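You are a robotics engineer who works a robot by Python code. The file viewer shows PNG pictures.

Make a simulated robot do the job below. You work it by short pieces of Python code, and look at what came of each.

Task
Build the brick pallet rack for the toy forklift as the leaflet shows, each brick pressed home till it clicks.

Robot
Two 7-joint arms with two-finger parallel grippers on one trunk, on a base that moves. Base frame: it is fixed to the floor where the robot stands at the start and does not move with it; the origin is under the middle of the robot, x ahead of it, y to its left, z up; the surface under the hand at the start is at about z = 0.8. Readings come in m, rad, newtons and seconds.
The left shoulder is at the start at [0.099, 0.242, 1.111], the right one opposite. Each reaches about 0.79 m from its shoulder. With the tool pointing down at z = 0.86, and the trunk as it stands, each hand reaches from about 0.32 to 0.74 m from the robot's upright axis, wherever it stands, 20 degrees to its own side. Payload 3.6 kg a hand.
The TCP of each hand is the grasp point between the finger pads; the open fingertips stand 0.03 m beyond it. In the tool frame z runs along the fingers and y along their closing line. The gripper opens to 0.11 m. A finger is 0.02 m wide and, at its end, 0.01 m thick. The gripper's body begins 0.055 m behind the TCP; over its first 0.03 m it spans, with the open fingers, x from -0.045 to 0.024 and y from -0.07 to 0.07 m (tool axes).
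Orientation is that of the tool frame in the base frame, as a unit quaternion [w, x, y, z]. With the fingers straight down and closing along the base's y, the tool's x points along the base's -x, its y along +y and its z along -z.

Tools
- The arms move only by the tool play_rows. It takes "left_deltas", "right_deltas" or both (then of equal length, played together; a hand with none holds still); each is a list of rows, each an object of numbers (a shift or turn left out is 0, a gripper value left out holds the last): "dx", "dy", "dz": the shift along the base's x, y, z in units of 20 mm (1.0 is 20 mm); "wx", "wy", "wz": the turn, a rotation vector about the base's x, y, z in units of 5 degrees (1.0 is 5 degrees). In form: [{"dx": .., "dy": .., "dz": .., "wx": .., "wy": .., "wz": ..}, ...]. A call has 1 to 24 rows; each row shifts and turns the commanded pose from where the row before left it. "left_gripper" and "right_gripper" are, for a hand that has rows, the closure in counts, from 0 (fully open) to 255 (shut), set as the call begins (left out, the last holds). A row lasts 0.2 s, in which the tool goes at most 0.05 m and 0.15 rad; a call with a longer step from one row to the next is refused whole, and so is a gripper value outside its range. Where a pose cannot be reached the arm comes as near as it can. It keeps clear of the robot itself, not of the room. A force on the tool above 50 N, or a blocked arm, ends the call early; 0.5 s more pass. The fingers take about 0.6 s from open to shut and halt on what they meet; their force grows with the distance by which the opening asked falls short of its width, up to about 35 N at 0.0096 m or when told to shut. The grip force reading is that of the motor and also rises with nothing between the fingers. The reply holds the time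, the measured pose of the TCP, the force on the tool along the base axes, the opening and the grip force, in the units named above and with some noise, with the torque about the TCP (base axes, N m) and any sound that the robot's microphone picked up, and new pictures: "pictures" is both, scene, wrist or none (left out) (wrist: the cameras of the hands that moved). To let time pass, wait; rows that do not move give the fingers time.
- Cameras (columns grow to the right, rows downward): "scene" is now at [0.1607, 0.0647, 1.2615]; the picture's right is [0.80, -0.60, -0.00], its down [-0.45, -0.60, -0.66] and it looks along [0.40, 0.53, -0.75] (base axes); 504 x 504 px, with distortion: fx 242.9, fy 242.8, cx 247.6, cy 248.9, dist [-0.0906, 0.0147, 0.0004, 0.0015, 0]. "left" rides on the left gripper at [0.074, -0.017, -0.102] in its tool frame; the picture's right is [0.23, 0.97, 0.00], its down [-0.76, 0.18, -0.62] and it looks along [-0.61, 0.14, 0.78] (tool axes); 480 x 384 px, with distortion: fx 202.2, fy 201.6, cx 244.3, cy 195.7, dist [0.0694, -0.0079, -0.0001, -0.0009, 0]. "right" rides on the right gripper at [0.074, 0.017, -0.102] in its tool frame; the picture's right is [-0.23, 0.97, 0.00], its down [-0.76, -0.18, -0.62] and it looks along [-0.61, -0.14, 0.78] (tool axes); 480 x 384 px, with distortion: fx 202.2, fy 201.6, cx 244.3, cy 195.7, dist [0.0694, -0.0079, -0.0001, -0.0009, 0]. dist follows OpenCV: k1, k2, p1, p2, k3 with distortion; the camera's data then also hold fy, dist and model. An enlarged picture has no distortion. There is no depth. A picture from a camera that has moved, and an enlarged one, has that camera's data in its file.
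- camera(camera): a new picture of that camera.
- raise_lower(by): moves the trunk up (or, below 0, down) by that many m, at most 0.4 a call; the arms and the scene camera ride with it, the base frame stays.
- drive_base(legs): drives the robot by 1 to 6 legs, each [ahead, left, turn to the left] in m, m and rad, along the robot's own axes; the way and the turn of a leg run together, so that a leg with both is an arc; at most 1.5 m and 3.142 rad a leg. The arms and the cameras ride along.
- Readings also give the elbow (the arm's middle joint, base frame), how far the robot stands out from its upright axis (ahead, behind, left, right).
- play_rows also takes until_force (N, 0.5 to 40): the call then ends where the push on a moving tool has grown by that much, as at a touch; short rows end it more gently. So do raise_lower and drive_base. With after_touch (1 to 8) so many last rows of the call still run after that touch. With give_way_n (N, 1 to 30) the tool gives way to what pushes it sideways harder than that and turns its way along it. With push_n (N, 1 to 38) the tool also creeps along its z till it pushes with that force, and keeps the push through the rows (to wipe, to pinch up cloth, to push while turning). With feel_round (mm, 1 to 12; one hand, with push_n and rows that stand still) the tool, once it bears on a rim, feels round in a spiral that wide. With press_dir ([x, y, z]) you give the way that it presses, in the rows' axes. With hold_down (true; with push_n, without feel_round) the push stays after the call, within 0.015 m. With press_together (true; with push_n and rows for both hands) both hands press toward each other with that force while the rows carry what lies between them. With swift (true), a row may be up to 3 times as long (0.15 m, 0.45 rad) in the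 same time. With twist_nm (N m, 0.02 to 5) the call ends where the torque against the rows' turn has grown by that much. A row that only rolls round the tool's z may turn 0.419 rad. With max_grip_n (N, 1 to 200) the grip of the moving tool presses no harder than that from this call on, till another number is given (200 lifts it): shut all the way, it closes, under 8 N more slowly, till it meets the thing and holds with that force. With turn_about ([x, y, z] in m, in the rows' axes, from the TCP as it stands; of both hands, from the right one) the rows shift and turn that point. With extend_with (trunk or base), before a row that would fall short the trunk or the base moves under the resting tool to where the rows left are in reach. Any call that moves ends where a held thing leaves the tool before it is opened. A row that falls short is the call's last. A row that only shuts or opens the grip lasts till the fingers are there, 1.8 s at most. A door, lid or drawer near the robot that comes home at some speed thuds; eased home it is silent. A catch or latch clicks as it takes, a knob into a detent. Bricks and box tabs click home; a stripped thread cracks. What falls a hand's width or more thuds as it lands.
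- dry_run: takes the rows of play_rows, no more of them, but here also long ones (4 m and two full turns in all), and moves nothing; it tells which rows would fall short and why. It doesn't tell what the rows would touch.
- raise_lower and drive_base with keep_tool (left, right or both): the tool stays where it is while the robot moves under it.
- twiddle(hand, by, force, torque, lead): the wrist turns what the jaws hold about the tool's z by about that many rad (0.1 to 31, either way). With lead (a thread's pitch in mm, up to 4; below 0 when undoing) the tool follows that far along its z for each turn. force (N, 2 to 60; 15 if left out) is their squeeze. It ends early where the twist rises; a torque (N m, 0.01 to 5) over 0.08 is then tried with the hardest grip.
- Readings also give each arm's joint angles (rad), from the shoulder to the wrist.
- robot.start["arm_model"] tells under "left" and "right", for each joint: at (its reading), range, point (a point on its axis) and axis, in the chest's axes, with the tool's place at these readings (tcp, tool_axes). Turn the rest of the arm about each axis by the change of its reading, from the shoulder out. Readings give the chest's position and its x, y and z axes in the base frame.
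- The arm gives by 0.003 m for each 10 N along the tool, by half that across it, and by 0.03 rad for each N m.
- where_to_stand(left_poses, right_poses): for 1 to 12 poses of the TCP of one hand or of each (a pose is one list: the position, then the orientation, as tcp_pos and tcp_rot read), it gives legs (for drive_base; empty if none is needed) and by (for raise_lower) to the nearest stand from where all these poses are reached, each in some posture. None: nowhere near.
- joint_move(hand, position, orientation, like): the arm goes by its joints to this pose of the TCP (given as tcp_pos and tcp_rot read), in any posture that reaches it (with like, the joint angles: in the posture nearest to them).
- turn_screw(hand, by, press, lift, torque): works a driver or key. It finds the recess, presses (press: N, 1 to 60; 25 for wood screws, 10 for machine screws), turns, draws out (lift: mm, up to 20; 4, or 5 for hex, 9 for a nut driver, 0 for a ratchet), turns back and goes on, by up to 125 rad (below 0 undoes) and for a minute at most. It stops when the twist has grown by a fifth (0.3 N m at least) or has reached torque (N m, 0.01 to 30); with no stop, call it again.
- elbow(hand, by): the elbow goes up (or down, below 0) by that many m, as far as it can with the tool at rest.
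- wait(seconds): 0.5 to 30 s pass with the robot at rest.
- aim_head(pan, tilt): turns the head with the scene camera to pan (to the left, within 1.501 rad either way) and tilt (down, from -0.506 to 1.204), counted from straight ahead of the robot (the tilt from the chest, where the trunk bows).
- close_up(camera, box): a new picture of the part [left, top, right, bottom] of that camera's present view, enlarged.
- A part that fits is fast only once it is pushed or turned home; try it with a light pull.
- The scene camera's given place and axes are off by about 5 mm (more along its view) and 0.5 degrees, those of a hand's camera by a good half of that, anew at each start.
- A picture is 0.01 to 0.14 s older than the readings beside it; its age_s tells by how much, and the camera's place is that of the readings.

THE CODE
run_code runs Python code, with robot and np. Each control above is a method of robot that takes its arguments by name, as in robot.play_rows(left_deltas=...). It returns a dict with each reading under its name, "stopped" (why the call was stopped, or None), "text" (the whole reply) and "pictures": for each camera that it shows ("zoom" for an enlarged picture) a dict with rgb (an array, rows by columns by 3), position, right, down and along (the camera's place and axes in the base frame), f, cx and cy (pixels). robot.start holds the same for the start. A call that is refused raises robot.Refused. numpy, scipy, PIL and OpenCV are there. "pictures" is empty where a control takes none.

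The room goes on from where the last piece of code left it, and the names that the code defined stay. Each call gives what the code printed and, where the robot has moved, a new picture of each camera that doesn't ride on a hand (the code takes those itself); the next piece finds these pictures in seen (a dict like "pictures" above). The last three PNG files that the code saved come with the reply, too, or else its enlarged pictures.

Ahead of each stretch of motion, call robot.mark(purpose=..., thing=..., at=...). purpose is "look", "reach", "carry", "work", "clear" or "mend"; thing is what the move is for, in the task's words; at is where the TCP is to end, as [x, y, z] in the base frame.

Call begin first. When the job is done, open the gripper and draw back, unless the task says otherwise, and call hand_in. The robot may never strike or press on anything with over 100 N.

Request:
begin()

```text
The code runs in /workdir/runs/start0.
clock: 0.0
left_tcp_pos: [0.2867, 0.3913, 1.0934]
left_tcp_rot: [0.0, 0.0, 1.0, 0.0]
left_contact_force: [0.3, -0.5, -0.1]
left_moment: [-0.01, 0.0, -0.02]
left_finger_gap: 0.11
left_grasp_force: 0.1
left_joint angles: [0.717, 2.506, -0.325, 2.316, 2.861, -1.545, 0.677]
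left_elbow: [0.0065, 0.4332, 1.3382]
right_tcp_pos: [0.5438, -0.3567, 1.1286]
right_tcp_rot: [0.0, 0.0, 1.0, -0.001]
right_contact_force: [-0.6, 0.2, 0.5]
right_moment: [-0.01, 0.01, 0.02]
right_finger_gap: 0.1099
right_grasp_force: 0.1
right_joint angles: [2.166, 0.874, -1.468, 1.358, -2.524, 2.663, 2.555]
right_elbow: [0.3035, -0.4614, 1.1943]
trunk travel left (down, up): [-0.228, 0.535]
robot x, y, heading: [-0.0013, -0.0007, -0.004]
stands out: [0.601, 0.27, 0.506, 0.528]
chest position: [0.0793, 0.0001, 1.1136]
chest axes: [[0.9755, 0.0, -0.22], [0.0, 1.0, 0.0], [0.22, 0.0, 0.9755]]
head pan, tilt: [0.929, 0.846]
at 0 s; pictures: scene
```

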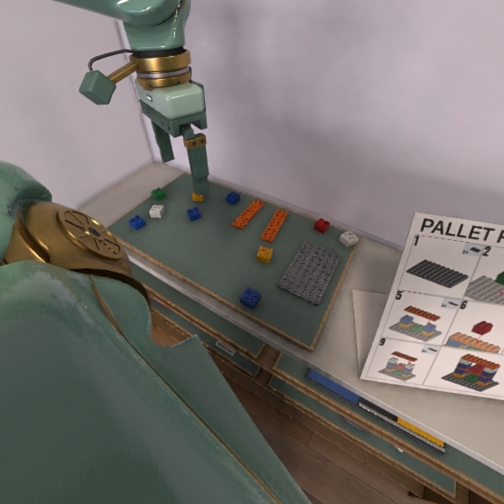

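```python
import json
print({k:(v if k not in('pictures',) else list(v.keys())) for k,v in robot.start.items()})
from PIL import Image
r=robot.close_up(camera="scene", box=[100,150,380,370])
print({k:v for k,v in r['pictures']['zoom'].items() if k!='rgb'}, r['pictures']['zoom']['rgb'].shape)
r2=robot.close_up(camera="scene", box=[340,200,504,410])
```

```text
{'stopped': None, 'text': 'clock: 0.0\nleft_tcp_pos: [0.2867, 0.3913, 1.0934]\nleft_tcp_rot: [0.0, 0.0, 1.0, 0.0]\nleft_contact_force: [0.3, -0.5, -0.1]\nleft_moment: [-0.01, 0.0, -0.02]\nleft_finger_gap: 0.11\nleft_grasp_force: 0.1\nleft_joint angles: [0.717, 2.506, -0.325, 2.316, 2.861, -1.545, 0.677]\nleft_elbow: [0.0065, 0.4332, 1.3382]\nright_tcp_pos: [0.5438, -0.3567, 1.1286]\nright_tcp_rot: [0.0, 0.0, 1.0, -0.001]\nright_contact_force: [-0.6, 0.2, 0.5]\nright_moment: [-0.01, 0.01, 0.02]\nright_finger_gap: 0.1099\nright_grasp_force: 0.1\nright_joint angles: [2.166, 0.874, -1.468, 1.358, -2.524, 2.663, 2.555]\nright_elbow: [0.3035, -0.4614, 1.1943]\ntrunk travel left (down, up): [-0.228, 0.535]\nrobot x, y, heading: [-0.0013, -0.0007, -0.004]\nstands out: [0.601, 0.27, 0.506, 0.528]\nchest position: [0.0793, 0.0001, 1.1136]\nchest axes: [[0.9755, 0.0, -0.22], [0.0, 1.0, 0.0], [0.22, 0.0, 0.9755]]\nhead pan, tilt: [0.929, 0.846]', 'clock': 0.0, 'left_tcp_pos': [0.2867, 0.3913, 1.0934], 'left_tcp_rot': [0.0, 0.0, 1.0, 0.0], 'left_contact_force': [0.3, -0.5, -0.1], 'left_moment': [-0.01, 0.0, -0.02], 'left_finger_gap': 0.11, 'left_grasp_force': 0.1, 'left_joint angles': [0.717, 2.506, -0.325, 2.316, 2.861, -1.545, 0.677], 'left_elbow': [0.0065, 0.4332, 1.3382], 'right_tcp_pos': [0.5438, -0.3567, 1.1286], 'right_tcp_rot': [0.0, 0.0, 1.0, -0.001], 'right_contact_force': [-0.6, 0.2, 0.5], 'right_moment': [-0.01, 0.01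, 0.02], 'right_finger_gap': 0.1099, 'right_grasp_force': 0.1, 'right_joint angles': [2.166, 0.874, -1.468, 1.358, -2.524, 2.663, 2.555], 'right_elbow': [0.3035, -0.4614, 1.1943], 'trunk travel left (down, up)': [-0.228, 0.535], 'robot x, y, heading': [-0.0013, -0.0007, -0.004], 'stands out': [0.601, 0.27, 0.506, 0.528], 'chest position': [0.0793, 0.0001, 1.1136], 'chest axes': [[0.9755, 0.0, -0.22], [0.0, 1.0, 0.0], [0.22, 0.0, 0.9755]], 'head pan, tilt': [0.929, 0.846], 'pictures': ['scene', 'right', 'left'], 'arm_model': {'left': {'at': [0.7175, 2.50717, -0.32376, 2.31535, 2.8599, -1.54444, 0.67649], 'range': [[-1.15192, 2.96706], [-0.40143, 2.56563], [-2.56563, 2.56563], [0.03491, 2.51327], [-2.86234, 2.86234], [-2.86234, 2.86234], [-3.00197, 3.00197]], 'point': [[0.0194, 0.1737, 0.0002], [0.0194, 0.2417, 0.0002], [-0.0302, 0.2972, 0.0569], [-0.1215, 0.4341, 0.2035], [-0.0264, 0.4322, 0.2208], [0.1646, 0.3905, 0.2096], [0.1767, 0.3905, 0.156]], 'axis': [[0.0, -1.0, 0.0], [0.7531, 0.0, 0.6579], [0.5298, -0.5928, -0.6066], [0.1301, 0.7635, -0.6325], [-0.9754, 0.2132, 0.0568], [-0.6389, -0.6752, 0.3687], [-0.2199, 0.0, 0.9755]], 'slides': [False, False, False, False, False, False, False], 'tcp': [0.2064, 0.3905, 0.0243], 'tool_axes': [[-0.9755, 0.0001, -0.2199], [0.0001, 1.0, 0.0], [0.2199, 0.0, -0.9755]]}, 'right': {'at': [2.16665, 0.87406, -1.468, 1.35734, -2.52287, 2.66425, 2.55586], 'range': [[-1.15192, 2.96706], [-0.40143, 2.56563], [-2.56563, 2.56563], [0.03491, 2.51327], [-2.86234, 2.86234], [-2.86234, 2.86234], [-3.00197, 3.00197]], 'point': [[0.0194, -0.1737, 0.0002], [0.0194, -0.2417, 0.0002], [0.0691, -0.3135, 0.0339], [0.2018, -0.4624, 0.1276], [0.2754, -0.4456, 0.188], [0.4072, -0.3553, 0.3012], [0.4193, -0.3553, 0.2475]], 'axis': [[0.0, -1.0, 0.0], [0.5616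, 0.0, -0.8274], [0.531, -0.7669, 0.3604], [-0.6238, -0.0659, 0.7788], [0.6729, 0.4615, 0.5781], [0.577, 0.7216, -0.3825], [0.2201, 0.0, -0.9755]], 'slides': [False, False, False, False, False, False, False], 'tcp': [0.449, -0.3552, 0.1159], 'tool_axes': [[-0.9755, 0.0001, -0.22], [0.0001, 1.0, 0.0001], [0.2201, 0.0, -0.9755]]}}}
{'position': array([0.1607, 0.0647, 1.2615]), 'right': array([ 8.012e-01, -5.984e-01, -4.000e-04]), 'down': array([-0.4487, -0.6003, -0.662 ]), 'along': array([ 0.3959,  0.5306, -0.7495]), 'f': 414.3, 'cx': 267.4, 'cy': 231.3, 'age_s': 0.04} (504, 504, 3)
at 0 s; pictures: 002_zoom.png, 003_zoom.png
```

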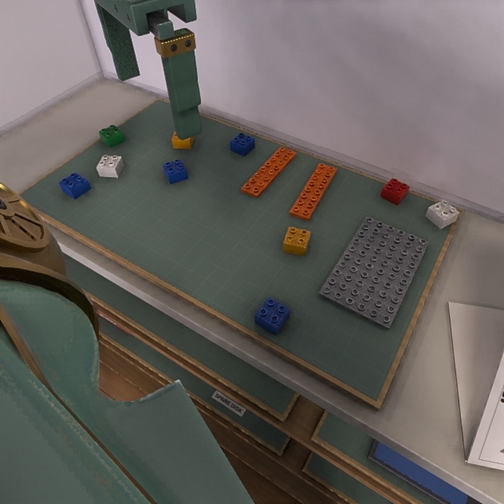

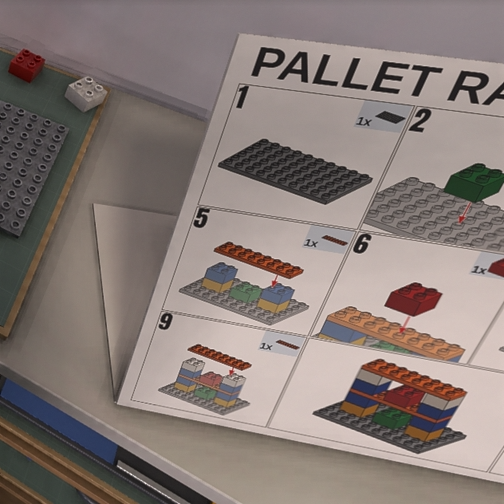

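```python
Image.fromarray(robot.start['pictures']['left']['rgb']).save('l0.png')
robot.mark(purpose="look", thing="leaflet", at=[0.2867, 0.3913, 1.0934])
r=robot.aim_head(pan=0.1, tilt=0.65)
print(r['text'])
print({k:v for k,v in r['pictures']['scene'].items() if k!='rgb'})
```

```text
clock: 1.6
left_tcp_pos: [0.2867, 0.3913, 1.0934]
left_tcp_rot: [0.0, 0.0, 1.0, 0.0]
left_contact_force: [0.1, -0.3, -1.4]
left_moment: [0.01, -0.01, -0.03]
left_finger_gap: 0.11
left_grasp_force: 0.0
left_joint angles: [0.717, 2.506, -0.325, 2.316, 2.861, -1.545, 0.677]
left_elbow: [0.0065, 0.4332, 1.3382]
right_tcp_pos: [0.5438, -0.3568, 1.1286]
right_tcp_rot: [0.0, 0.0, 1.0, -0.001]
right_contact_force: [-0.3, 0.0, -0.7]
right_moment: [0.0, 0.01, 0.01]
right_finger_gap: 0.1099
right_grasp_force: 0.0
right_joint angles: [2.166, 0.874, -1.468, 1.358, -2.524, 2.663, 2.555]
right_elbow: [0.3035, -0.4614, 1.1943]
trunk travel left (down, up): [-0.228, 0.535]
robot x, y, heading: [-0.0013, -0.0007, -0.004]
stands out: [0.601, 0.27, 0.506, 0.528]
chest position: [0.0793, 0.0001, 1.1136]
chest axes: [[0.9755, 0.0, -0.22], [0.0, 1.0, 0.0], [0.22, 0.0, 0.9755]]
head pan, tilt: [0.099, 0.651]
{'position': array([0.2016, 0.0089, 1.2782]), 'right': array([ 9.880e-02, -9.951e-01, -1.000e-04]), 'down': array([-0.6034, -0.0599, -0.7952]), 'along': array([ 0.7913,  0.0786, -0.6063]), 'f': 242.9, 'cx': 247.6, 'cy': 248.9, 'fy': 242.8, 'dist': array([-0.0906,  0.0147,  0.0004,  0.0015,  0.    ]), 'model': 'radial', 'age_s': 0.019}
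at 2 s; pictures: scene, l0.png
```

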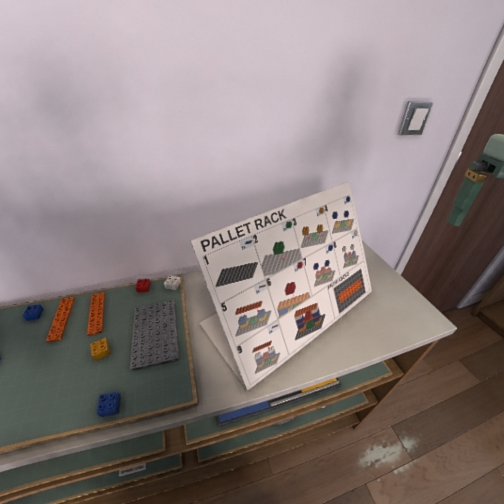

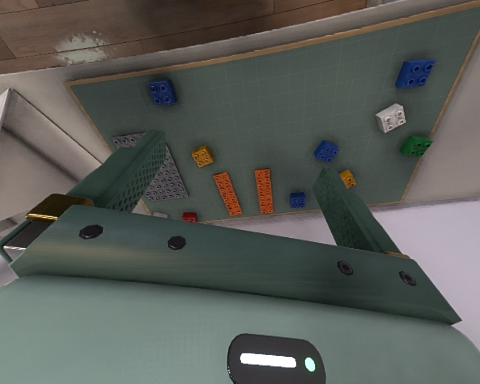

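```python
S1=r['pictures']['scene']
a=robot.close_up(camera="scene", box=[185,180,385,390])
b=robot.close_up(camera="scene", box=[245,205,335,295])
c=robot.close_up(camera="scene", box=[295,190,375,270])
```

```text
at 2 s; pictures: 006_zoom.png, 007_zoom.png, 008_zoom.png
```

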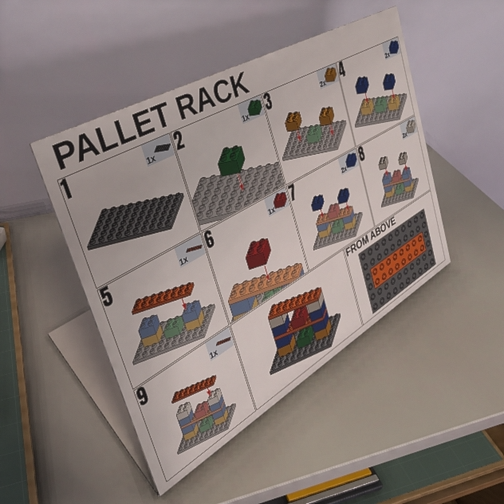

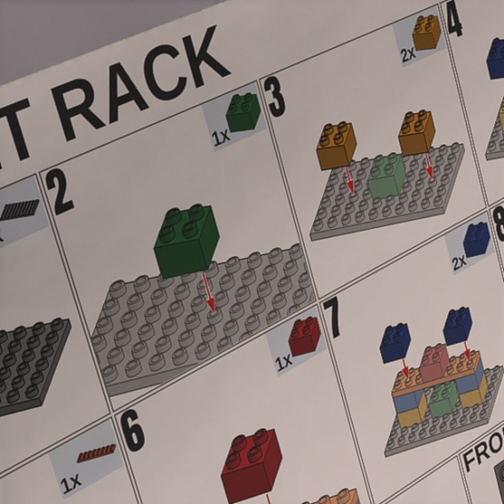

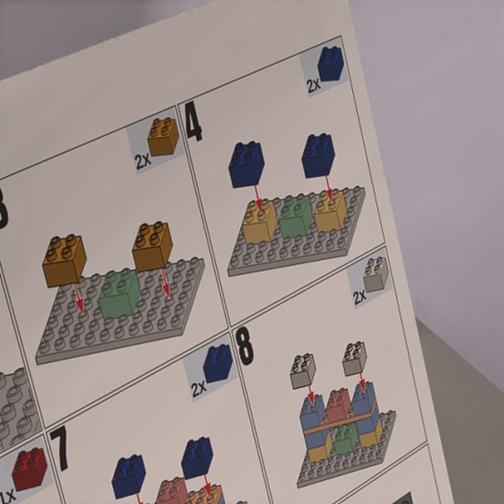

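```python
import cv2
def proj(p, X):
    X=np.atleast_2d(np.array(X,float))-p['position']
    x=X@p['right']/(X@p['along']); y=X@p['down']/(X@p['along'])
    if 'dist' in p and p['dist'] is not None:
        k1,k2,p1,p2,k3=p['dist']; r2=x*x+y*y
        k=1+k1*r2+k2*r2*r2+k3*r2**3
        x,y=x*k+2*p1*x*y+p2*(r2+2*x*x), y*k+p1*(r2+2*y*y)+2*p2*x*y
    return np.stack([p['cx']+p['f']*x, p['cy']+p.get('fy',p['f'])*y],1)
def ray(p, uv):
    uv=np.atleast_2d(np.array(uv,float))
    K=np.array([[p['f'],0,p['cx']],[0,p.get('fy',p['f']),p['cy']],[0,0,1]])
    d=np.array(p['dist'],float) if 'dist' in p else np.zeros(5)
    n=cv2.undistortPointsIter(uv.reshape(-1,1,2),K,d,None,None,(3,50,1e-9)).reshape(-1,2)
    D=n[:,:1]*p['right']+n[:,1:]*p['down']+p['along']
    return D/np.linalg.norm(D,axis=1,keepdims=True)
def onz(p,uv,z):
    D=ray(p,uv); t=(z-p['position'][2])/D[:,2]
    return p['position']+D*t[:,None]
A=a['pictures']['zoom']
cs=[(31,143),(398,8),(451,261),(160,495)]
D=ray(A,cs)
# rectangle: find depths
M=np.stack([D[1],-D[2],D[3]],1); t=np.linalg.solve(M,D[0]); 
P=np.array([D[0],D[1]*t[0],D[2]*t[1],D[3]*t[2]])
s=(0.8-A['position'][2])/P[3,2]; P=P*s+A['position']; print(P, np.linalg.norm(P[1]-P[0]),np.linalg.norm(P[3]-P[0]),np.dot(P[1]-P[0],P[3]-P[0]))
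tiles=[]
for x0 in (185,245,305):
    for y0 in (180,240,300):
        tiles.append(robot.close_up(camera="scene", box=[x0,y0,x0+84,y0+84])['pictures']['zoom'])
W=2400;H=int(W*np.linalg.norm(P[3]-P[0])/np.linalg.norm(P[1]-P[0]))
uu,vv=np.meshgrid(np.linspace(0,1,W),np.linspace(0,1,H))
X=P[0]+uu.reshape(-1,1)*(P[1]-P[0])+vv.reshape(-1,1)*(P[3]-P[0])
out=np.zeros((H,W,3),np.uint8);best=np.full((H,W),1e9)
for T in tiles:
    q=proj(T,X).reshape(H,W,2).astype(np.float32)
    im=cv2.remap(T['rgb'],q[...,0],q[...,1],cv2.INTER_CUBIC)
    d=np.abs(q-252).max(2); m=d<best; out[m]=im[m]; best[m]=d[m]
Image.fromarray(out[:H*2//3,:W//2]).save('lf1.png')
Image.fromarray(out[:H*2//3,W//2:]).save('lf2.png')
Image.fromarray(out[H*3//5:,W//4:]).save('lf3.png')
LF=out
```

```text
[[ 0.50158984  0.12782103  1.05870587]
 [ 0.78845119 -0.18509333  1.05321144]
 [ 0.67813086 -0.28484469  0.79450557]
 [ 0.39126951  0.02806968  0.8       ]] 0.4245409525248174 0.29841185277727694 0.0009884346076406271
at 2 s; pictures: lf1.png, lf2.png, lf3.png
```

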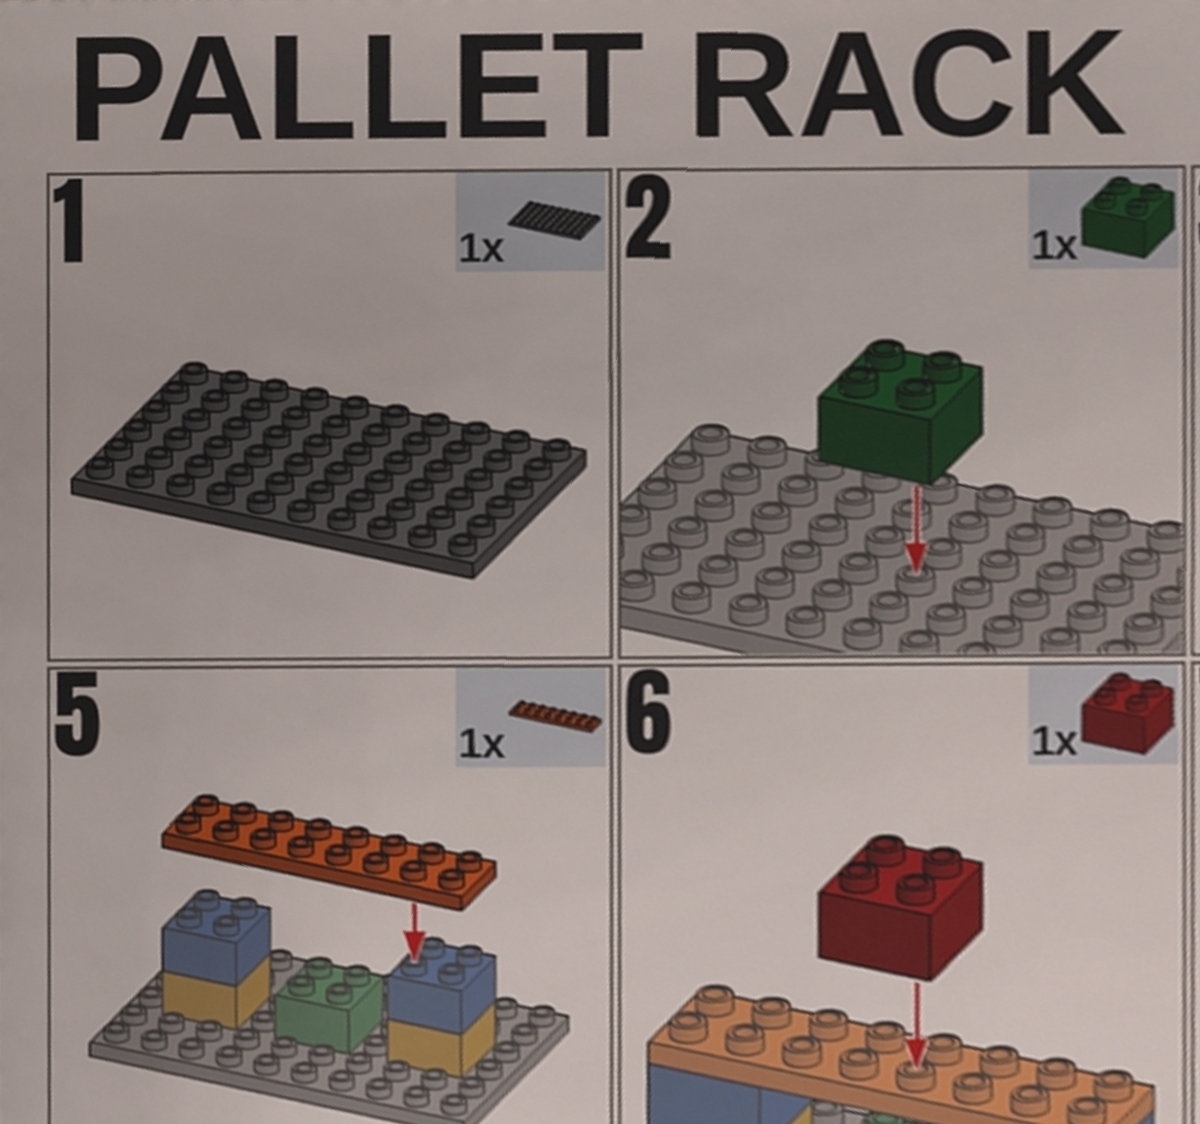

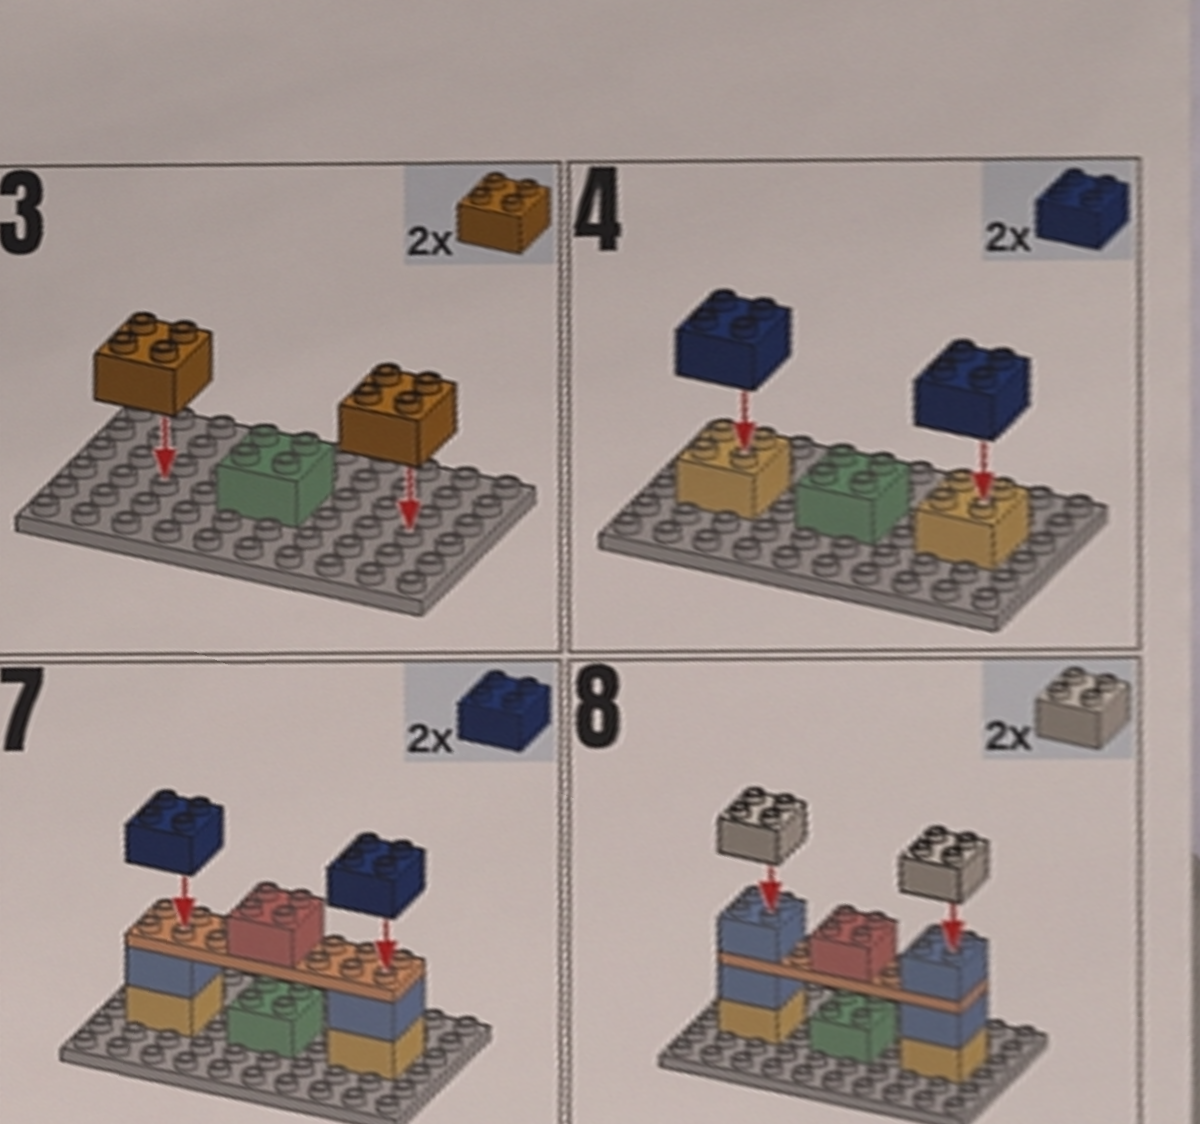

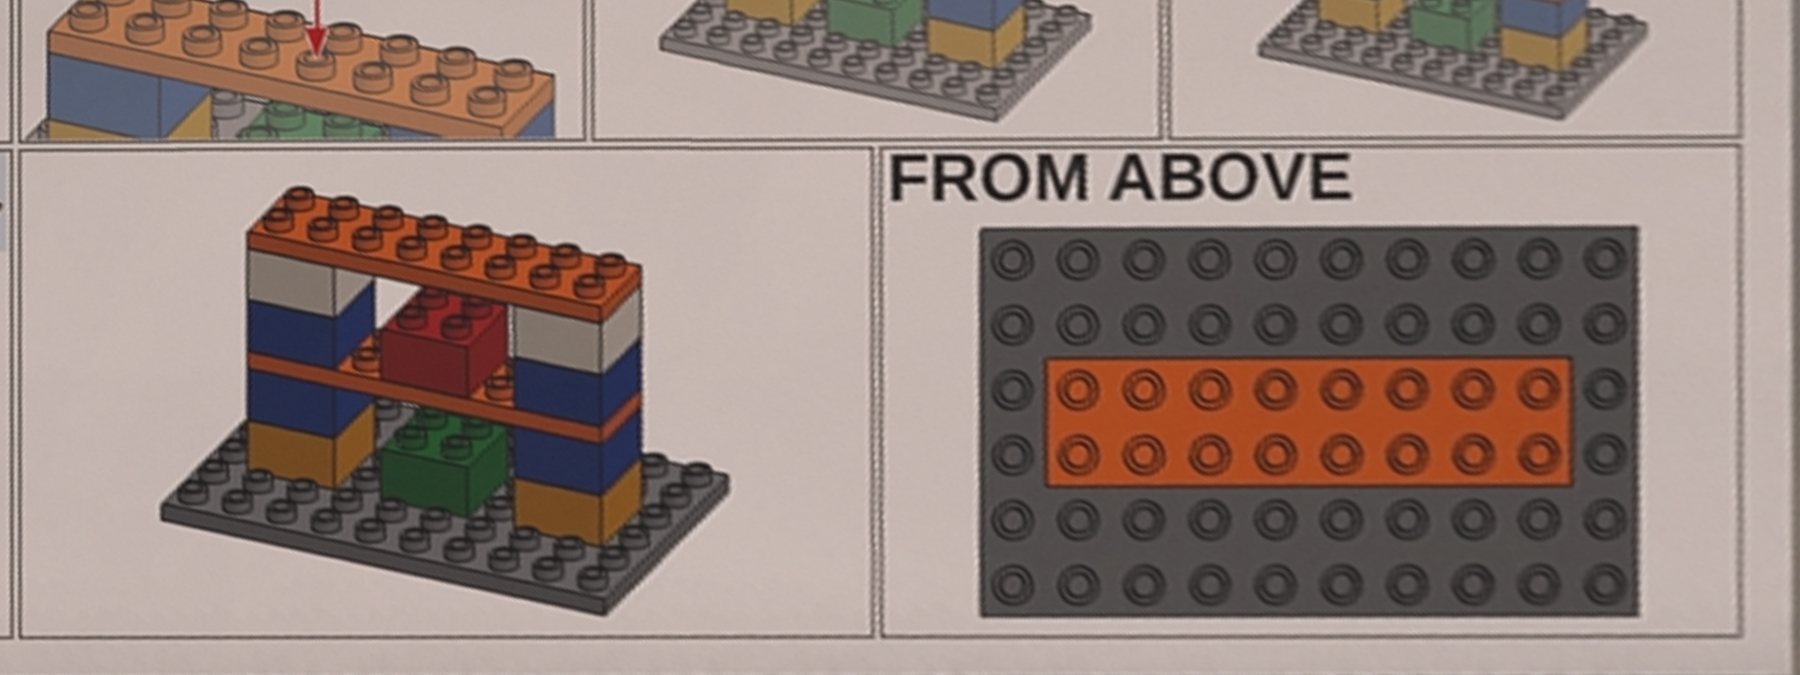

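```python
S0=robot.start['pictures']['scene']
pts=dict(green=(157,193),white1=(156,211),blueA=(137,222),blueB=(194,213),yel1=(198,196),blueC=(232,197),or1=(248,213),or2=(274,225),yel2=(265,253),blueD=(250,297),red=(321,224),white2=(348,238),base=(310,272))
for k,v in pts.items(): print(k,onz(S0,v,0.815).round(3))
print('mat',onz(S0,[(313,350),(358,242),(186,172),(103,230)],0.8).round(3))
T1=robot.close_up(camera="scene", box=[115,285,199,369])['pictures']['zoom']
robot.mark(purpose="look", thing="bricks and base plate", at=[0.2867, 0.3913, 1.0934])
r=robot.aim_head(pan=0.8, tilt=0.9)
S2=r['pictures']['scene']
```

```text
green [[0.308 0.741 0.815]]
white1 [[0.271 0.658 0.815]]
blueA [[0.209 0.646 0.815]]
blueB [[0.356 0.581 0.815]]
yel1 [[0.404 0.646 0.815]]
blueC [[0.485 0.578 0.815]]
or1 [[0.479 0.489 0.815]]
or2 [[0.505 0.407 0.815]]
yel2 [[0.422 0.345 0.815]]
blueD [[0.32  0.27  0.815]]
red [[0.611 0.334 0.815]]
white2 [[0.627 0.255 0.815]]
base [[0.468 0.24  0.815]]
mat [[0.351 0.114 0.8  ]
 [0.653 0.236 0.8  ]
 [0.448 0.821 0.8  ]
 [0.119 0.694 0.8  ]]
at 3 s; pictures: scene, 018_zoom.png
```

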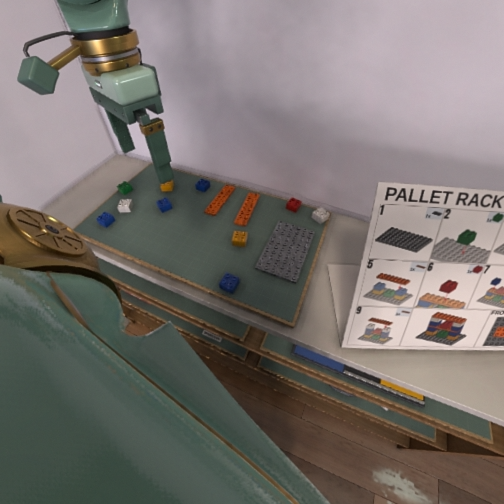

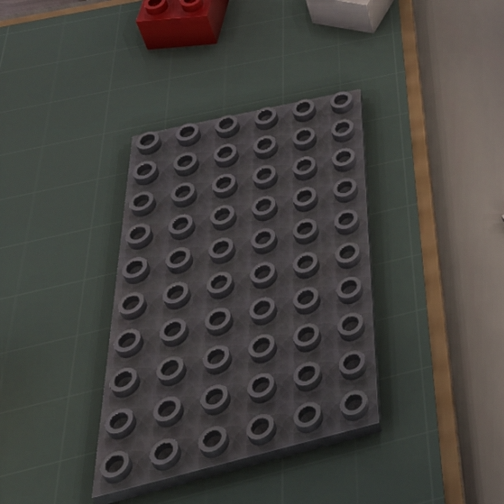

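```python
def zoom_at(cam, P0, X, size=84):
    q=proj(P0,X)[0]; h,w=P0['rgb'].shape[:2]
    x0=int(round(min(max(q[0]-size/2,0),w-size))); y0=int(round(min(max(q[1]-size/2,0),h-size)))
    return robot.close_up(camera=cam, box=[x0,y0,x0+size,y0+size])['pictures']['zoom']
rough={k:onz(S0,v,0.815)[0] for k,v in pts.items()}
L0=robot.camera(camera="left")['pictures']['left']
print({k:v for k,v in L0.items() if k!='rgb'})
ZS={k:zoom_at("scene",S2,v) for k,v in rough.items()}
ZL={k:zoom_at("left",L0,v,80) for k,v in rough.items()}
print(ZL['green']['rgb'].shape, ZL['green']['f'], ZS['green']['f'])
def mosaic(ims,n,fn):
    h=max(i.shape[0] for i in ims); w=max(i.shape[1] for i in ims)
    m=(len(ims)+n-1)//n; o=np.zeros((h*m,w*n,3),np.uint8)
    for j,i in enumerate(ims): o[j//n*h:j//n*h+i.shape[0], j%n*w:j%n*w+i.shape[1]]=i
    Image.fromarray(o).save(fn)
ks=['base','or1','or2','red','yel2','blueD','green','blueA','blueC']
mosaic([ZS[k]['rgb'] for k in ks],3,'zs.png')
mosaic([ZL[k]['rgb'] for k in ks],3,'zl.png')
```

```text
{'position': array([0.2144, 0.3746, 1.1952]), 'right': array([-2.266e-01,  9.740e-01, -1.000e-04]), 'down': array([0.7625, 0.1775, 0.6222]), 'along': array([ 0.6061,  0.1409, -0.7828]), 'f': 202.2, 'cx': 244.3, 'cy': 195.7, 'fy': 201.6, 'dist': array([ 0.0694, -0.0079, -0.0001, -0.0009,  0.    ]), 'model': 'radial', 'age_s': 0.028}
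(384, 480, 3) 1001.5 1299.7
at 3 s; pictures: zs.png, zl.png
```

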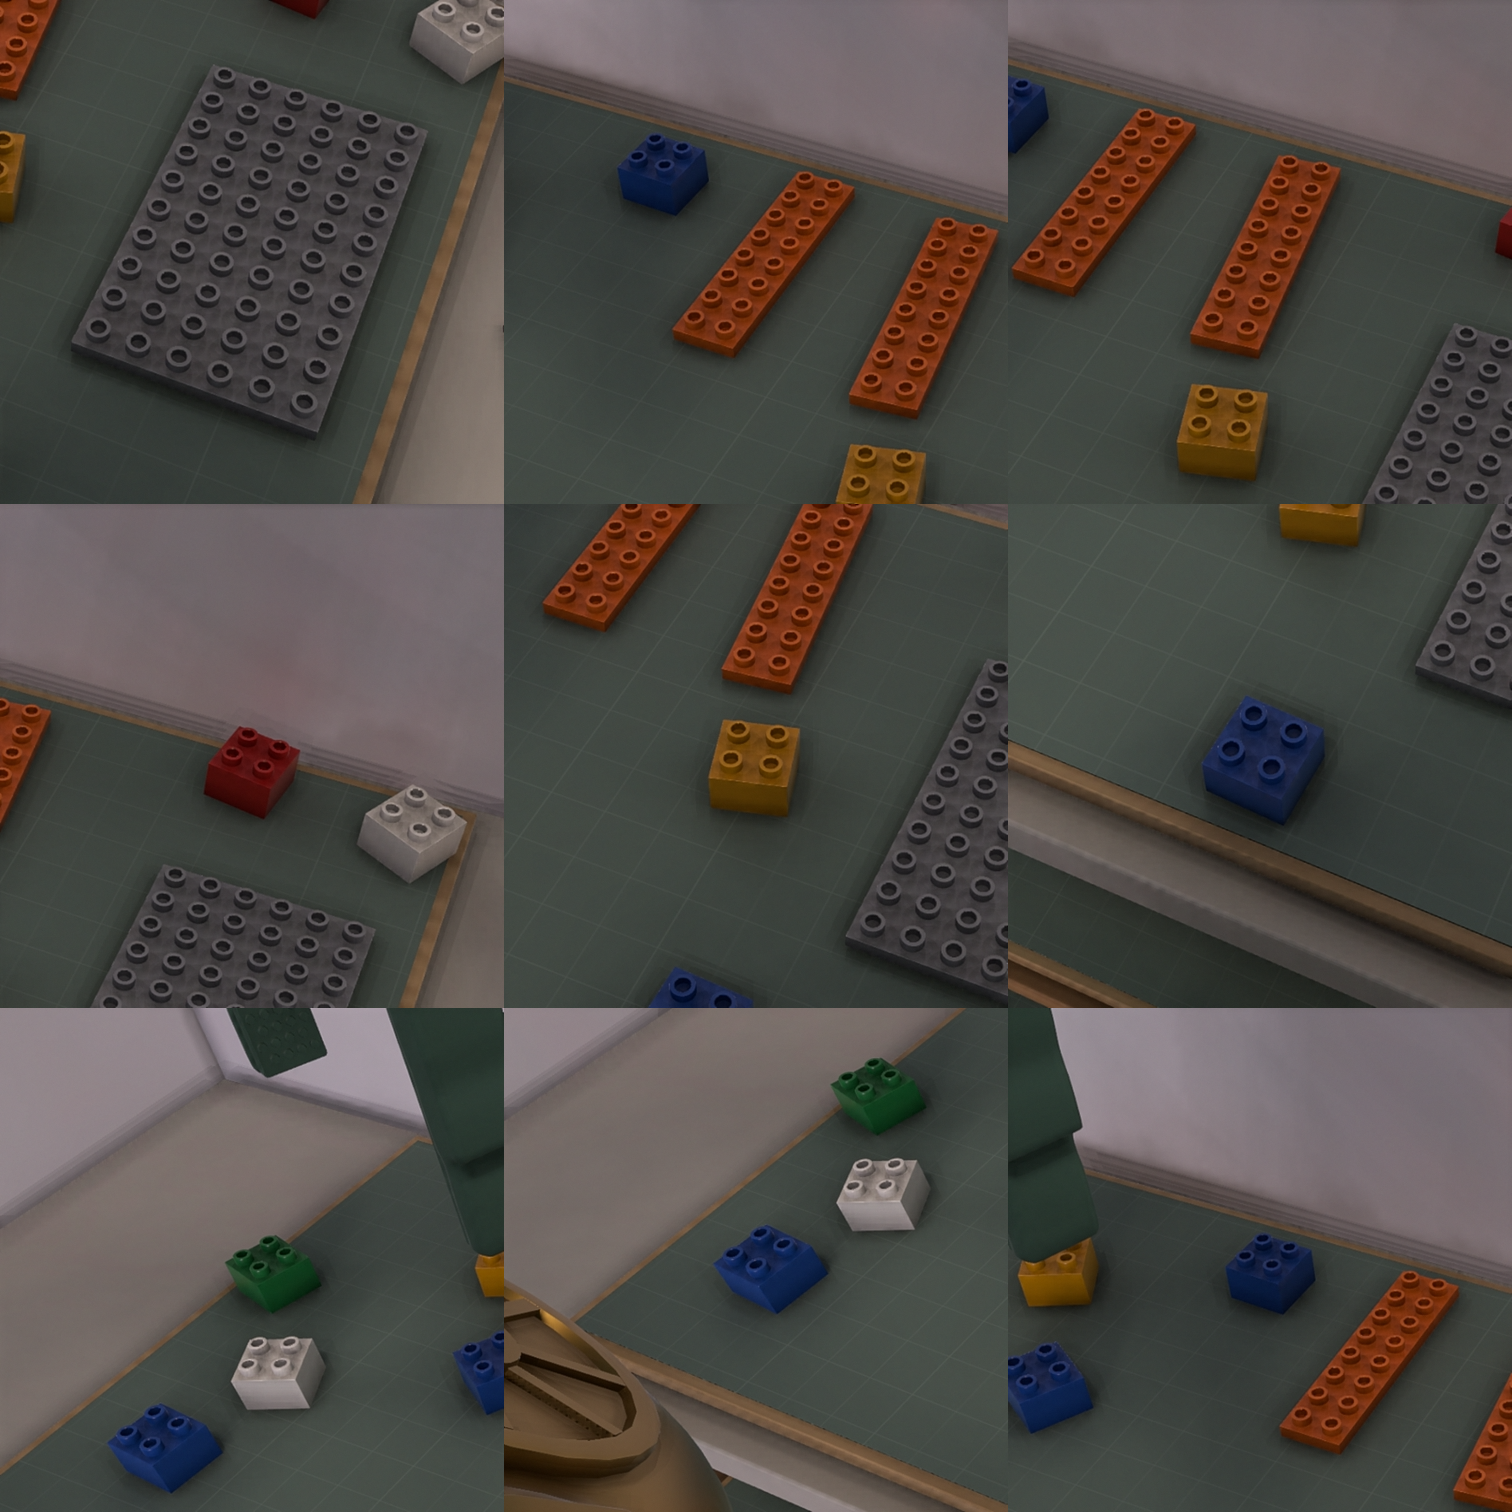

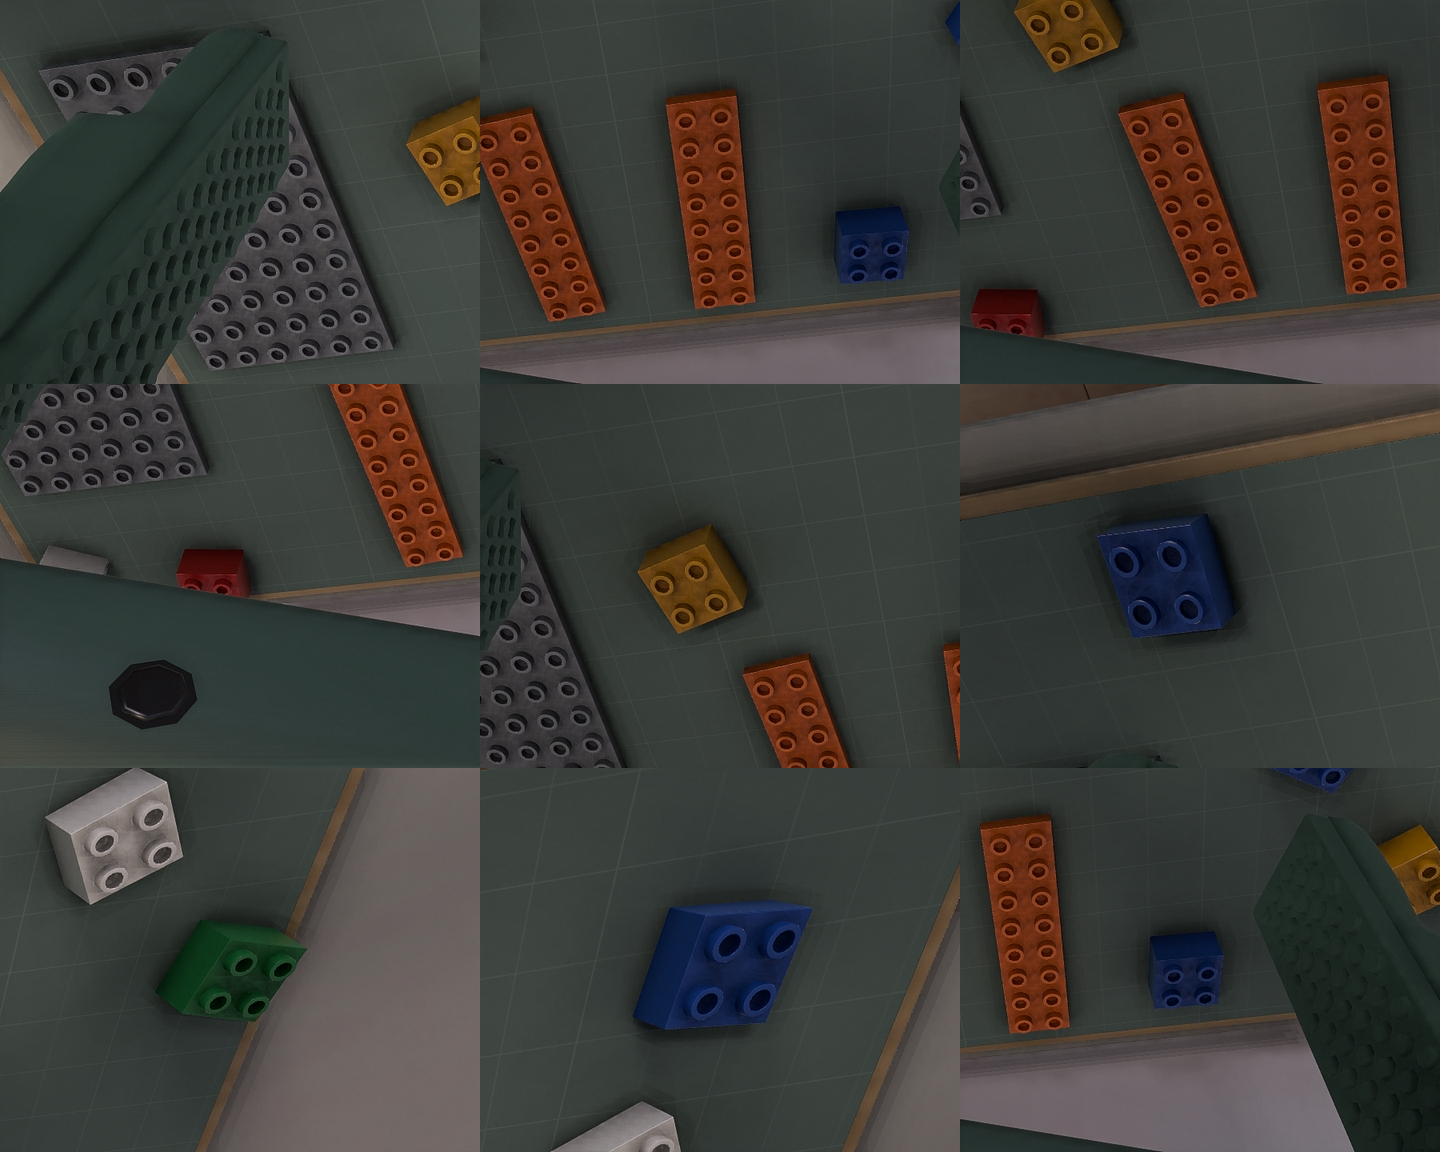

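```python
def tri(obs):
    A=np.zeros((3,3));b=np.zeros(3)
    for p,uv in obs:
        d=ray(p,uv)[0]; M=np.eye(3)-np.outer(d,d); A+=M; b+=M@p['position']
    X=np.linalg.solve(A,b)
    return X,[np.linalg.norm(np.cross(X-p['position'],ray(p,uv)[0])).round(4) for p,uv in obs]
print(tri([(ZS['base'],(224,75)),(T1,(148,141)),(ZL['base'],(371,342))]))
print(tri([(ZS['base'],(407,131)),(T1,(342,100)),(ZL['base'],(216,360))]))
print(tri([(ZS['base'],(303,401)),(T1,(354,403)),(ZL['base'],(61,87))]))
obj=np.array([[9,5,0],[9,0,0],[0,0,0],[0,5,0]],float)*0.016
for p,uv in ((ZS['base'],[(224,75),(407,131),(303,401),(98,327)]),(T1,[(148,141),(342,100),(354,403),(116,465)])):
    K=np.array([[p['f'],0,p['cx']],[0,p['f'],p['cy']],[0,0,1]])
    ok,rv,tv=cv2.solvePnP(obj,np.array(uv,float),K,None,flags=cv2.SOLVEPNP_IPPE)
    R=np.stack([p['right'],p['down'],p['along']],1)
    print(((cv2.Rodrigues(rv)[0]@obj.T+tv).T@R.T+p['position']).round(4))
print('green',tri([(ZS['green'],(259,1267-1008)),(ZL['green'],(241,964-768))]))
print('blueD',tri([(ZS['blueD'],(1230-1008,748-504)),(ZL['blueD'],(1170-960,554-384))]))
```

```text
(array([0.53060597, 0.30464453, 0.82432127]), [np.float64(0.0051), np.float64(0.0036), np.float64(0.0015)])
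(array([0.55911119, 0.23144449, 0.82487193]), [np.float64(0.0048), np.float64(0.0037), np.float64(0.0012)])
(array([0.42674878, 0.17891844, 0.82668856]), [np.float64(0.0047), np.float64(0.0045), np.float64(0.0005)])
[[0.5337 0.3104 0.8129]
 [0.5633 0.236  0.813 ]
 [0.4294 0.1828 0.8132]
 [0.3999 0.2572 0.813 ]]
[[0.542  0.3113 0.8148]
 [0.5716 0.237  0.815 ]
 [0.4379 0.1836 0.8148]
 [0.4082 0.2579 0.8147]]
green (array([0.30701903, 0.73590037, 0.82026296]), [np.float64(0.0017), np.float64(0.0017)])
blueD (array([0.3085724 , 0.26776959, 0.83868156]), [np.float64(0.0018), np.float64(0.0018)])
at 3 s; pictures: none, as the robot has not moved
```

```python
src = r'''
import numpy as np, cv2
from scipy.spatial.transform import Rotation as Rot
from scipy.optimize import least_squares
from scipy import ndimage as ndi
from PIL import Image
G=dict(pitch=0.016,ro=0.0047,ri=0.0032,sh=0.0045,hb=0.0192,hp=0.0064,cl=0.0001)
CAM={'scene':np.zeros(6),'left':np.zeros(6)}
def corr(p,e=None):
    e=CAM[p['cam']] if e is None else e
    R=np.stack([p['right'],p['down'],p['along']],1)
    if 'Rtrue' in p: R=p['Rtrue']
    q=dict(p); q['position']=p['position']+R@e[:3]
    R2=R@Rot.from_rotvec(e[3:]).as_matrix()
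    q['right'],q['down'],q['along']=R2.T
    return q
def proj(p, X):
    X=np.atleast_2d(np.array(X,float))-p['position']
    w=X@p['along']; x=X@p['right']/w; y=X@p['down']/w
    if p.get('dist') is not None:
        k1,k2,p1,p2,k3=p['dist']; r2=x*x+y*y
        k=1+k1*r2+k2*r2*r2+k3*r2**3
        x,y=x*k+2*p1*x*y+p2*(r2+2*x*x), y*k+p1*(r2+2*y*y)+2*p2*x*y
    return np.stack([p['cx']+p['f']*x, p['cy']+p.get('fy',p['f'])*y],1)
def objR(o): return (Rot.from_euler('z',o['yaw'])*Rot.from_rotvec([*o.get('tilt',(0,0)),0])).as_matrix()
def oh(o,g=None): 
    g=g or G
    return g['hb'] if o['kind']=='b' else g['hp']
# a sample = linear combination of (pitch, ro, ri, sh, h, cl)
def samples(o):
    nx,ny=o['n']; C=[];T=[];K=[]
    def add(pitch=(0,0),ro=(0,0),ri=(0,0),sh=0,h=0,cl=(0,0),t=None,k=0):
        C.append([[*pitch,0],[*ro,0],[*ri,0],[0,0,sh],[0,0,h],[*cl,0]]);T.append(t);K.append(k)
    for i in range(nx):
        for j in range(ny):
            c=(i-(nx-1)/2,j-(ny-1)/2); m=12 if nx*ny<20 else 8
            for a in (np.arange(m)+0.3*(i+j))*2*np.pi/m:
                u=(np.cos(a),np.sin(a)); t=(-u[1],u[0],0)
                add(pitch=c,ri=u,sh=1,h=1,t=t,k=1); add(pitch=c,ro=u,sh=1,h=1,t=t,k=2)
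    for h in (0,1):
        for s in (-1,1):
            for x in np.linspace(-nx/2+.15,nx/2-.15,nx*4): add(pitch=(x,s*ny/2),cl=(0,-s),h=h,t=(1,0,0),k=3+h)
            for y in np.linspace(-ny/2+.15,ny/2-.15,ny*4): add(pitch=(s*nx/2,y),cl=(-s,0),h=h,t=(0,1,0),k=3+h)
    if o['kind']=='b':
        for s in (-1,1):
            for s2 in (-1,1):
                for h in np.linspace(.15,.85,5): add(pitch=(s*nx/2,s2*ny/2),cl=(-s,-s2),h=h,t=(0,0,1),k=5)
    return np.array(C,float),np.array(T,float),np.array(K)
_S={}
def samp(o):
    k=(tuple(o['n']),o['kind'])
    if k not in _S: _S[k]=samples(o)
    return _S[k]
def world(o,C,g=None):
    g=g or G
    v=np.array([g['pitch'],g['ro'],g['ri'],g['sh'],oh(o,g),g['cl']])
    return np.einsum('nij,i->nj',C,v)@objR(o).T+o['pos']
def hitbox(X,c,R,pos,lo,hi):
    A=(X-pos)@R; B=(c-pos)@R; D=B-A; D[np.abs(D)<1e-12]=1e-12
    t1=(lo-A)/D;t2=(hi-A)/D
    tn=np.minimum(t1,t2).max(1); tf=np.maximum(t1,t2).min(1)
    return (tf>np.maximum(tn,0))&(tn<1)
def visible(X,p,objs):
    c=p['position']; v=np.ones(len(X),bool)
    for o in objs:
        nx,ny=o['n']; e=0.00025; R=objR(o)
        hx,hy=nx*G['pitch']/2-G['cl']-e,ny*G['pitch']/2-G['cl']-e
        v&=~hitbox(X,c,R,o['pos'],np.array([-hx,-hy,e]),np.array([hx,hy,oh(o)-e]))
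        A=(X-o['pos'])@R; B=(c-o['pos'])@R; D=B-A
        for zz in np.linspace(oh(o),oh(o)+G['sh']-0.0004,4):
            t=(zz-A[:,2])/D[:,2]; Q=A+D*t[:,None]
            ins=(t>0)&(np.abs(Q[:,0])<hx)&(np.abs(Q[:,1])<hy)
            fx=(Q[:,0]/G['pitch']+nx/2)%1-.5; fy=(Q[:,1]/G['pitch']+ny/2)%1-.5
            v&=~(ins&(np.hypot(fx,fy)*G['pitch']<G['ro']+0.0003))
    if 'tool' in p:
        tp,tR,gap=p['tool']
        for s in (-1,1):
            ys=sorted([s*(gap/2-0.0005),s*(gap/2+0.016)])
            v&=~hitbox(X,c,tR,tp,np.array([-0.012,ys[0],-0.06]),np.array([0.012,ys[1],0.031]))
        v&=~hitbox(X,c,tR,tp,np.array([-0.045,-0.075,-0.09]),np.array([0.026,0.075,-0.052]))
    return v
def prep(p):
    if 'gx' not in p:
        im=np.sqrt(p['rgb'].astype(np.float32)/255+0.01)
        p['gx']=np.stack([ndi.gaussian_filter(im[...,i],1.0,order=(0,1)) for i in range(3)],-1)
        p['gy']=np.stack([ndi.gaussian_filter(im[...,i],1.0,order=(1,0)) for i in range(3)],-1)
        p['sx']=p['gx'].sum(2);p['sy']=p['gy'].sum(2)
def getvis(p,o,objs):
    q=corr(p); C,T,K=samp(o); X=world(o,C)
    uv=proj(q,X); h,w=p['rgb'].shape[:2]
    m=(uv[:,0]>6)&(uv[:,0]<w-7)&(uv[:,1]>6)&(uv[:,1]<h-7)&((X-q['position'])@q['along']>0.02)
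    if m.sum(): m[m]=visible(X[m],q,objs)
    C,T,K,X,uv=C[m],T[m],K[m],X[m],uv[m]
    if len(X)==0: return C,K,uv,uv,1
    t=proj(q,X+1e-4*T@objR(o).T)-uv; t/=np.linalg.norm(t,axis=1,keepdims=True)+1e-12
    n=np.stack([-t[:,1],t[:,0]],1)
    ctr=proj(q,world(o,C*np.array([1,0,0,1,1,1])[None,:,None]))
    sg=np.sign(((uv-ctr)*n).sum(1)); sg[K>2]=1; n*=sg[:,None]
    scale=q['f']/np.mean((X-q['position'])@q['along'])/1000
    return C,K,uv,n,scale
def resp(p,K,pts,n):
    prep(p)
    mx=pts[...,0].astype(np.float32);my=pts[...,1].astype(np.float32)
    gx=cv2.remap(p['gx'],mx,my,cv2.INTER_LINEAR);gy=cv2.remap(p['gy'],mx,my,cv2.INTER_LINEAR)
    d=gx*n[:,0,None,None]+gy*n[:,1,None,None]
    r=np.linalg.norm(d,axis=2)
    r[K==1]=np.maximum(d[K==1].sum(2),0)/1.7
    r[K==2]=np.maximum(-d[K==2].sum(2),0)/1.7
    return r
def coarse(p,o,objs,rad=8):
    # best 2-D shift (px) of the model in this picture
    C,K,uv,n,sc=getvis(p,o,objs)
    if len(uv)<15: return None
    R=int(rad*sc); st=max(1,int(sc/2.5))
    dx,dy=np.meshgrid(np.arange(-R,R+1,st),np.arange(-R,R+1,st)); d=np.stack([dx.ravel(),dy.ravel()],1)
    r=np.minimum(resp(p,K,uv[:,None]+d[None],n),0.03).mean(0)
    return d[r.argmax()].astype(float),r.max()
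def match(p,o,objs,rad=1.0,shift=None):
    C,K,uv,n,sc=getvis(p,o,objs)
    if len(uv)<10: return None
    if shift is not None: uv=uv+shift
    R=max(2.5,rad*sc); s=np.arange(-R,R+.01,0.25)
    r=resp(p,K,uv[:,None]+s[None,:,None]*n[:,None],n)
    i=(r*np.exp(-0.5*(s/R)**2)).argmax(1); rm=r[np.arange(len(r)),i]
    ok=(i>0)&(i<len(s)-1)&(rm>0.005)
    if ok.sum()<8: return None
    w=np.sqrt(np.clip(rm/0.02,0,1)); w[K==3]*=0.6
    return dict(p=p,C=C[ok],K=K[ok],uv=(uv+s[i][:,None]*n)[ok],n=n[ok],w=w[ok],sc=sc)
def overlay(p,objs,which=None,k=1):
    im=cv2.resize(p['rgb'],None,fx=k,fy=k,interpolation=cv2.INTER_CUBIC) if k!=1 else p['rgb'].copy()
    im=(255*(im/255.)**0.75).astype(np.uint8)
    for o in (which or objs):
        C,K,uv,n,sc=getvis(p,o,objs)
        for u in uv: cv2.circle(im,tuple(int(v) for v in np.round(((u+.5)*k-.5)*16)),14,(0,255,255),-1,cv2.LINE_AA,4)
    return im
'''
open('vis.py','w').write(src); exec(src)
def toolof(r):
    q=r['left_tcp_rot']; return (np.array(r['left_tcp_pos'],float),Rot.from_quat([q[1],q[2],q[3],q[0]]).as_matrix(),r['left_finger_gap'])
tool0=toolof(robot.start)
for z in list(ZS.values())+[T1,S0,S1,S2]: z['cam']='scene'; z['tool']=tool0
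for z in list(ZL.values())+[L0]: z['cam']='left'; z['tool']=tool0
O={}
for k,v in rough.items():
    kind='p' if k in('base','or1','or2') else 'b'
    O[k]=dict(name=k,kind=kind,n=(10,6) if k=='base' else (8,2) if kind=='p' else (2,2),pos=np.array([v[0],v[1],0.803]),yaw=np.radians(21.7))
# search position and yaw of each in its scene picture
def search(p,o,yaws,rad=16):
    best=None
    for y in yaws:
        o2=dict(o,yaw=y); c=coarse(p,o2,[o2],rad)
        if c is not None and (best is None or c[1]>best[0]): best=(c[1],y,c[0])
    top=o['pos']+[0,0,oh(o)]; q=corr(p)
    X=onz(q,proj(q,top)[0]+best[2],top[2])[0]
    o['pos']=np.array([X[0],X[1],o['pos'][2]]); o['yaw']=best[1]; return best[0]
O['base']['pos'][:2]=(0.4816,0.2466)
for k,o in O.items():
    ya=np.radians(np.arange(-25,66,3)) if o['kind']=='b' else np.radians(np.arange(10,35,1))
    s=search(ZS[k],o,ya,6 if k=='base' else 20); print(k,o['pos'].round(4),np.degrees(o['yaw']).round(1),round(s,4))
mosaic([overlay(ZS[k],list(O.values())) for k in ks],3,'zs.png')
mosaic([overlay(ZL[k],list(O.values())) for k in ks],3,'zl.png')
```

```text
green [0.3106 0.736  0.803 ] 8.0 0.0246
white1 [0.2742 0.6559 0.803 ] 47.0 0.0272
blueA [0.2101 0.645  0.803 ] 17.0 0.0264
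blueB [0.3555 0.5798 0.803 ] -10.0 0.0272
yel1 [0.4095 0.6514 0.803 ] 50.0 0.0203
blueC [0.4856 0.5737 0.803 ] 20.0 0.0257
or1 [0.4858 0.4929 0.803 ] 22.0 0.0279
or2 [0.5003 0.405  0.803 ] 28.0 0.0259
yel2 [0.4201 0.3427 0.803 ] 38.0 0.0291
blueD [0.3209 0.2689 0.803 ] 20.0 0.0273
red [0.6094 0.3292 0.803 ] 11.0 0.0268
white2 [0.6286 0.2534 0.803 ] -7.0 0.0287
base [0.4812 0.2463 0.803 ] 22.0 0.0293
at 3 s; pictures: zs.png, zl.png
```

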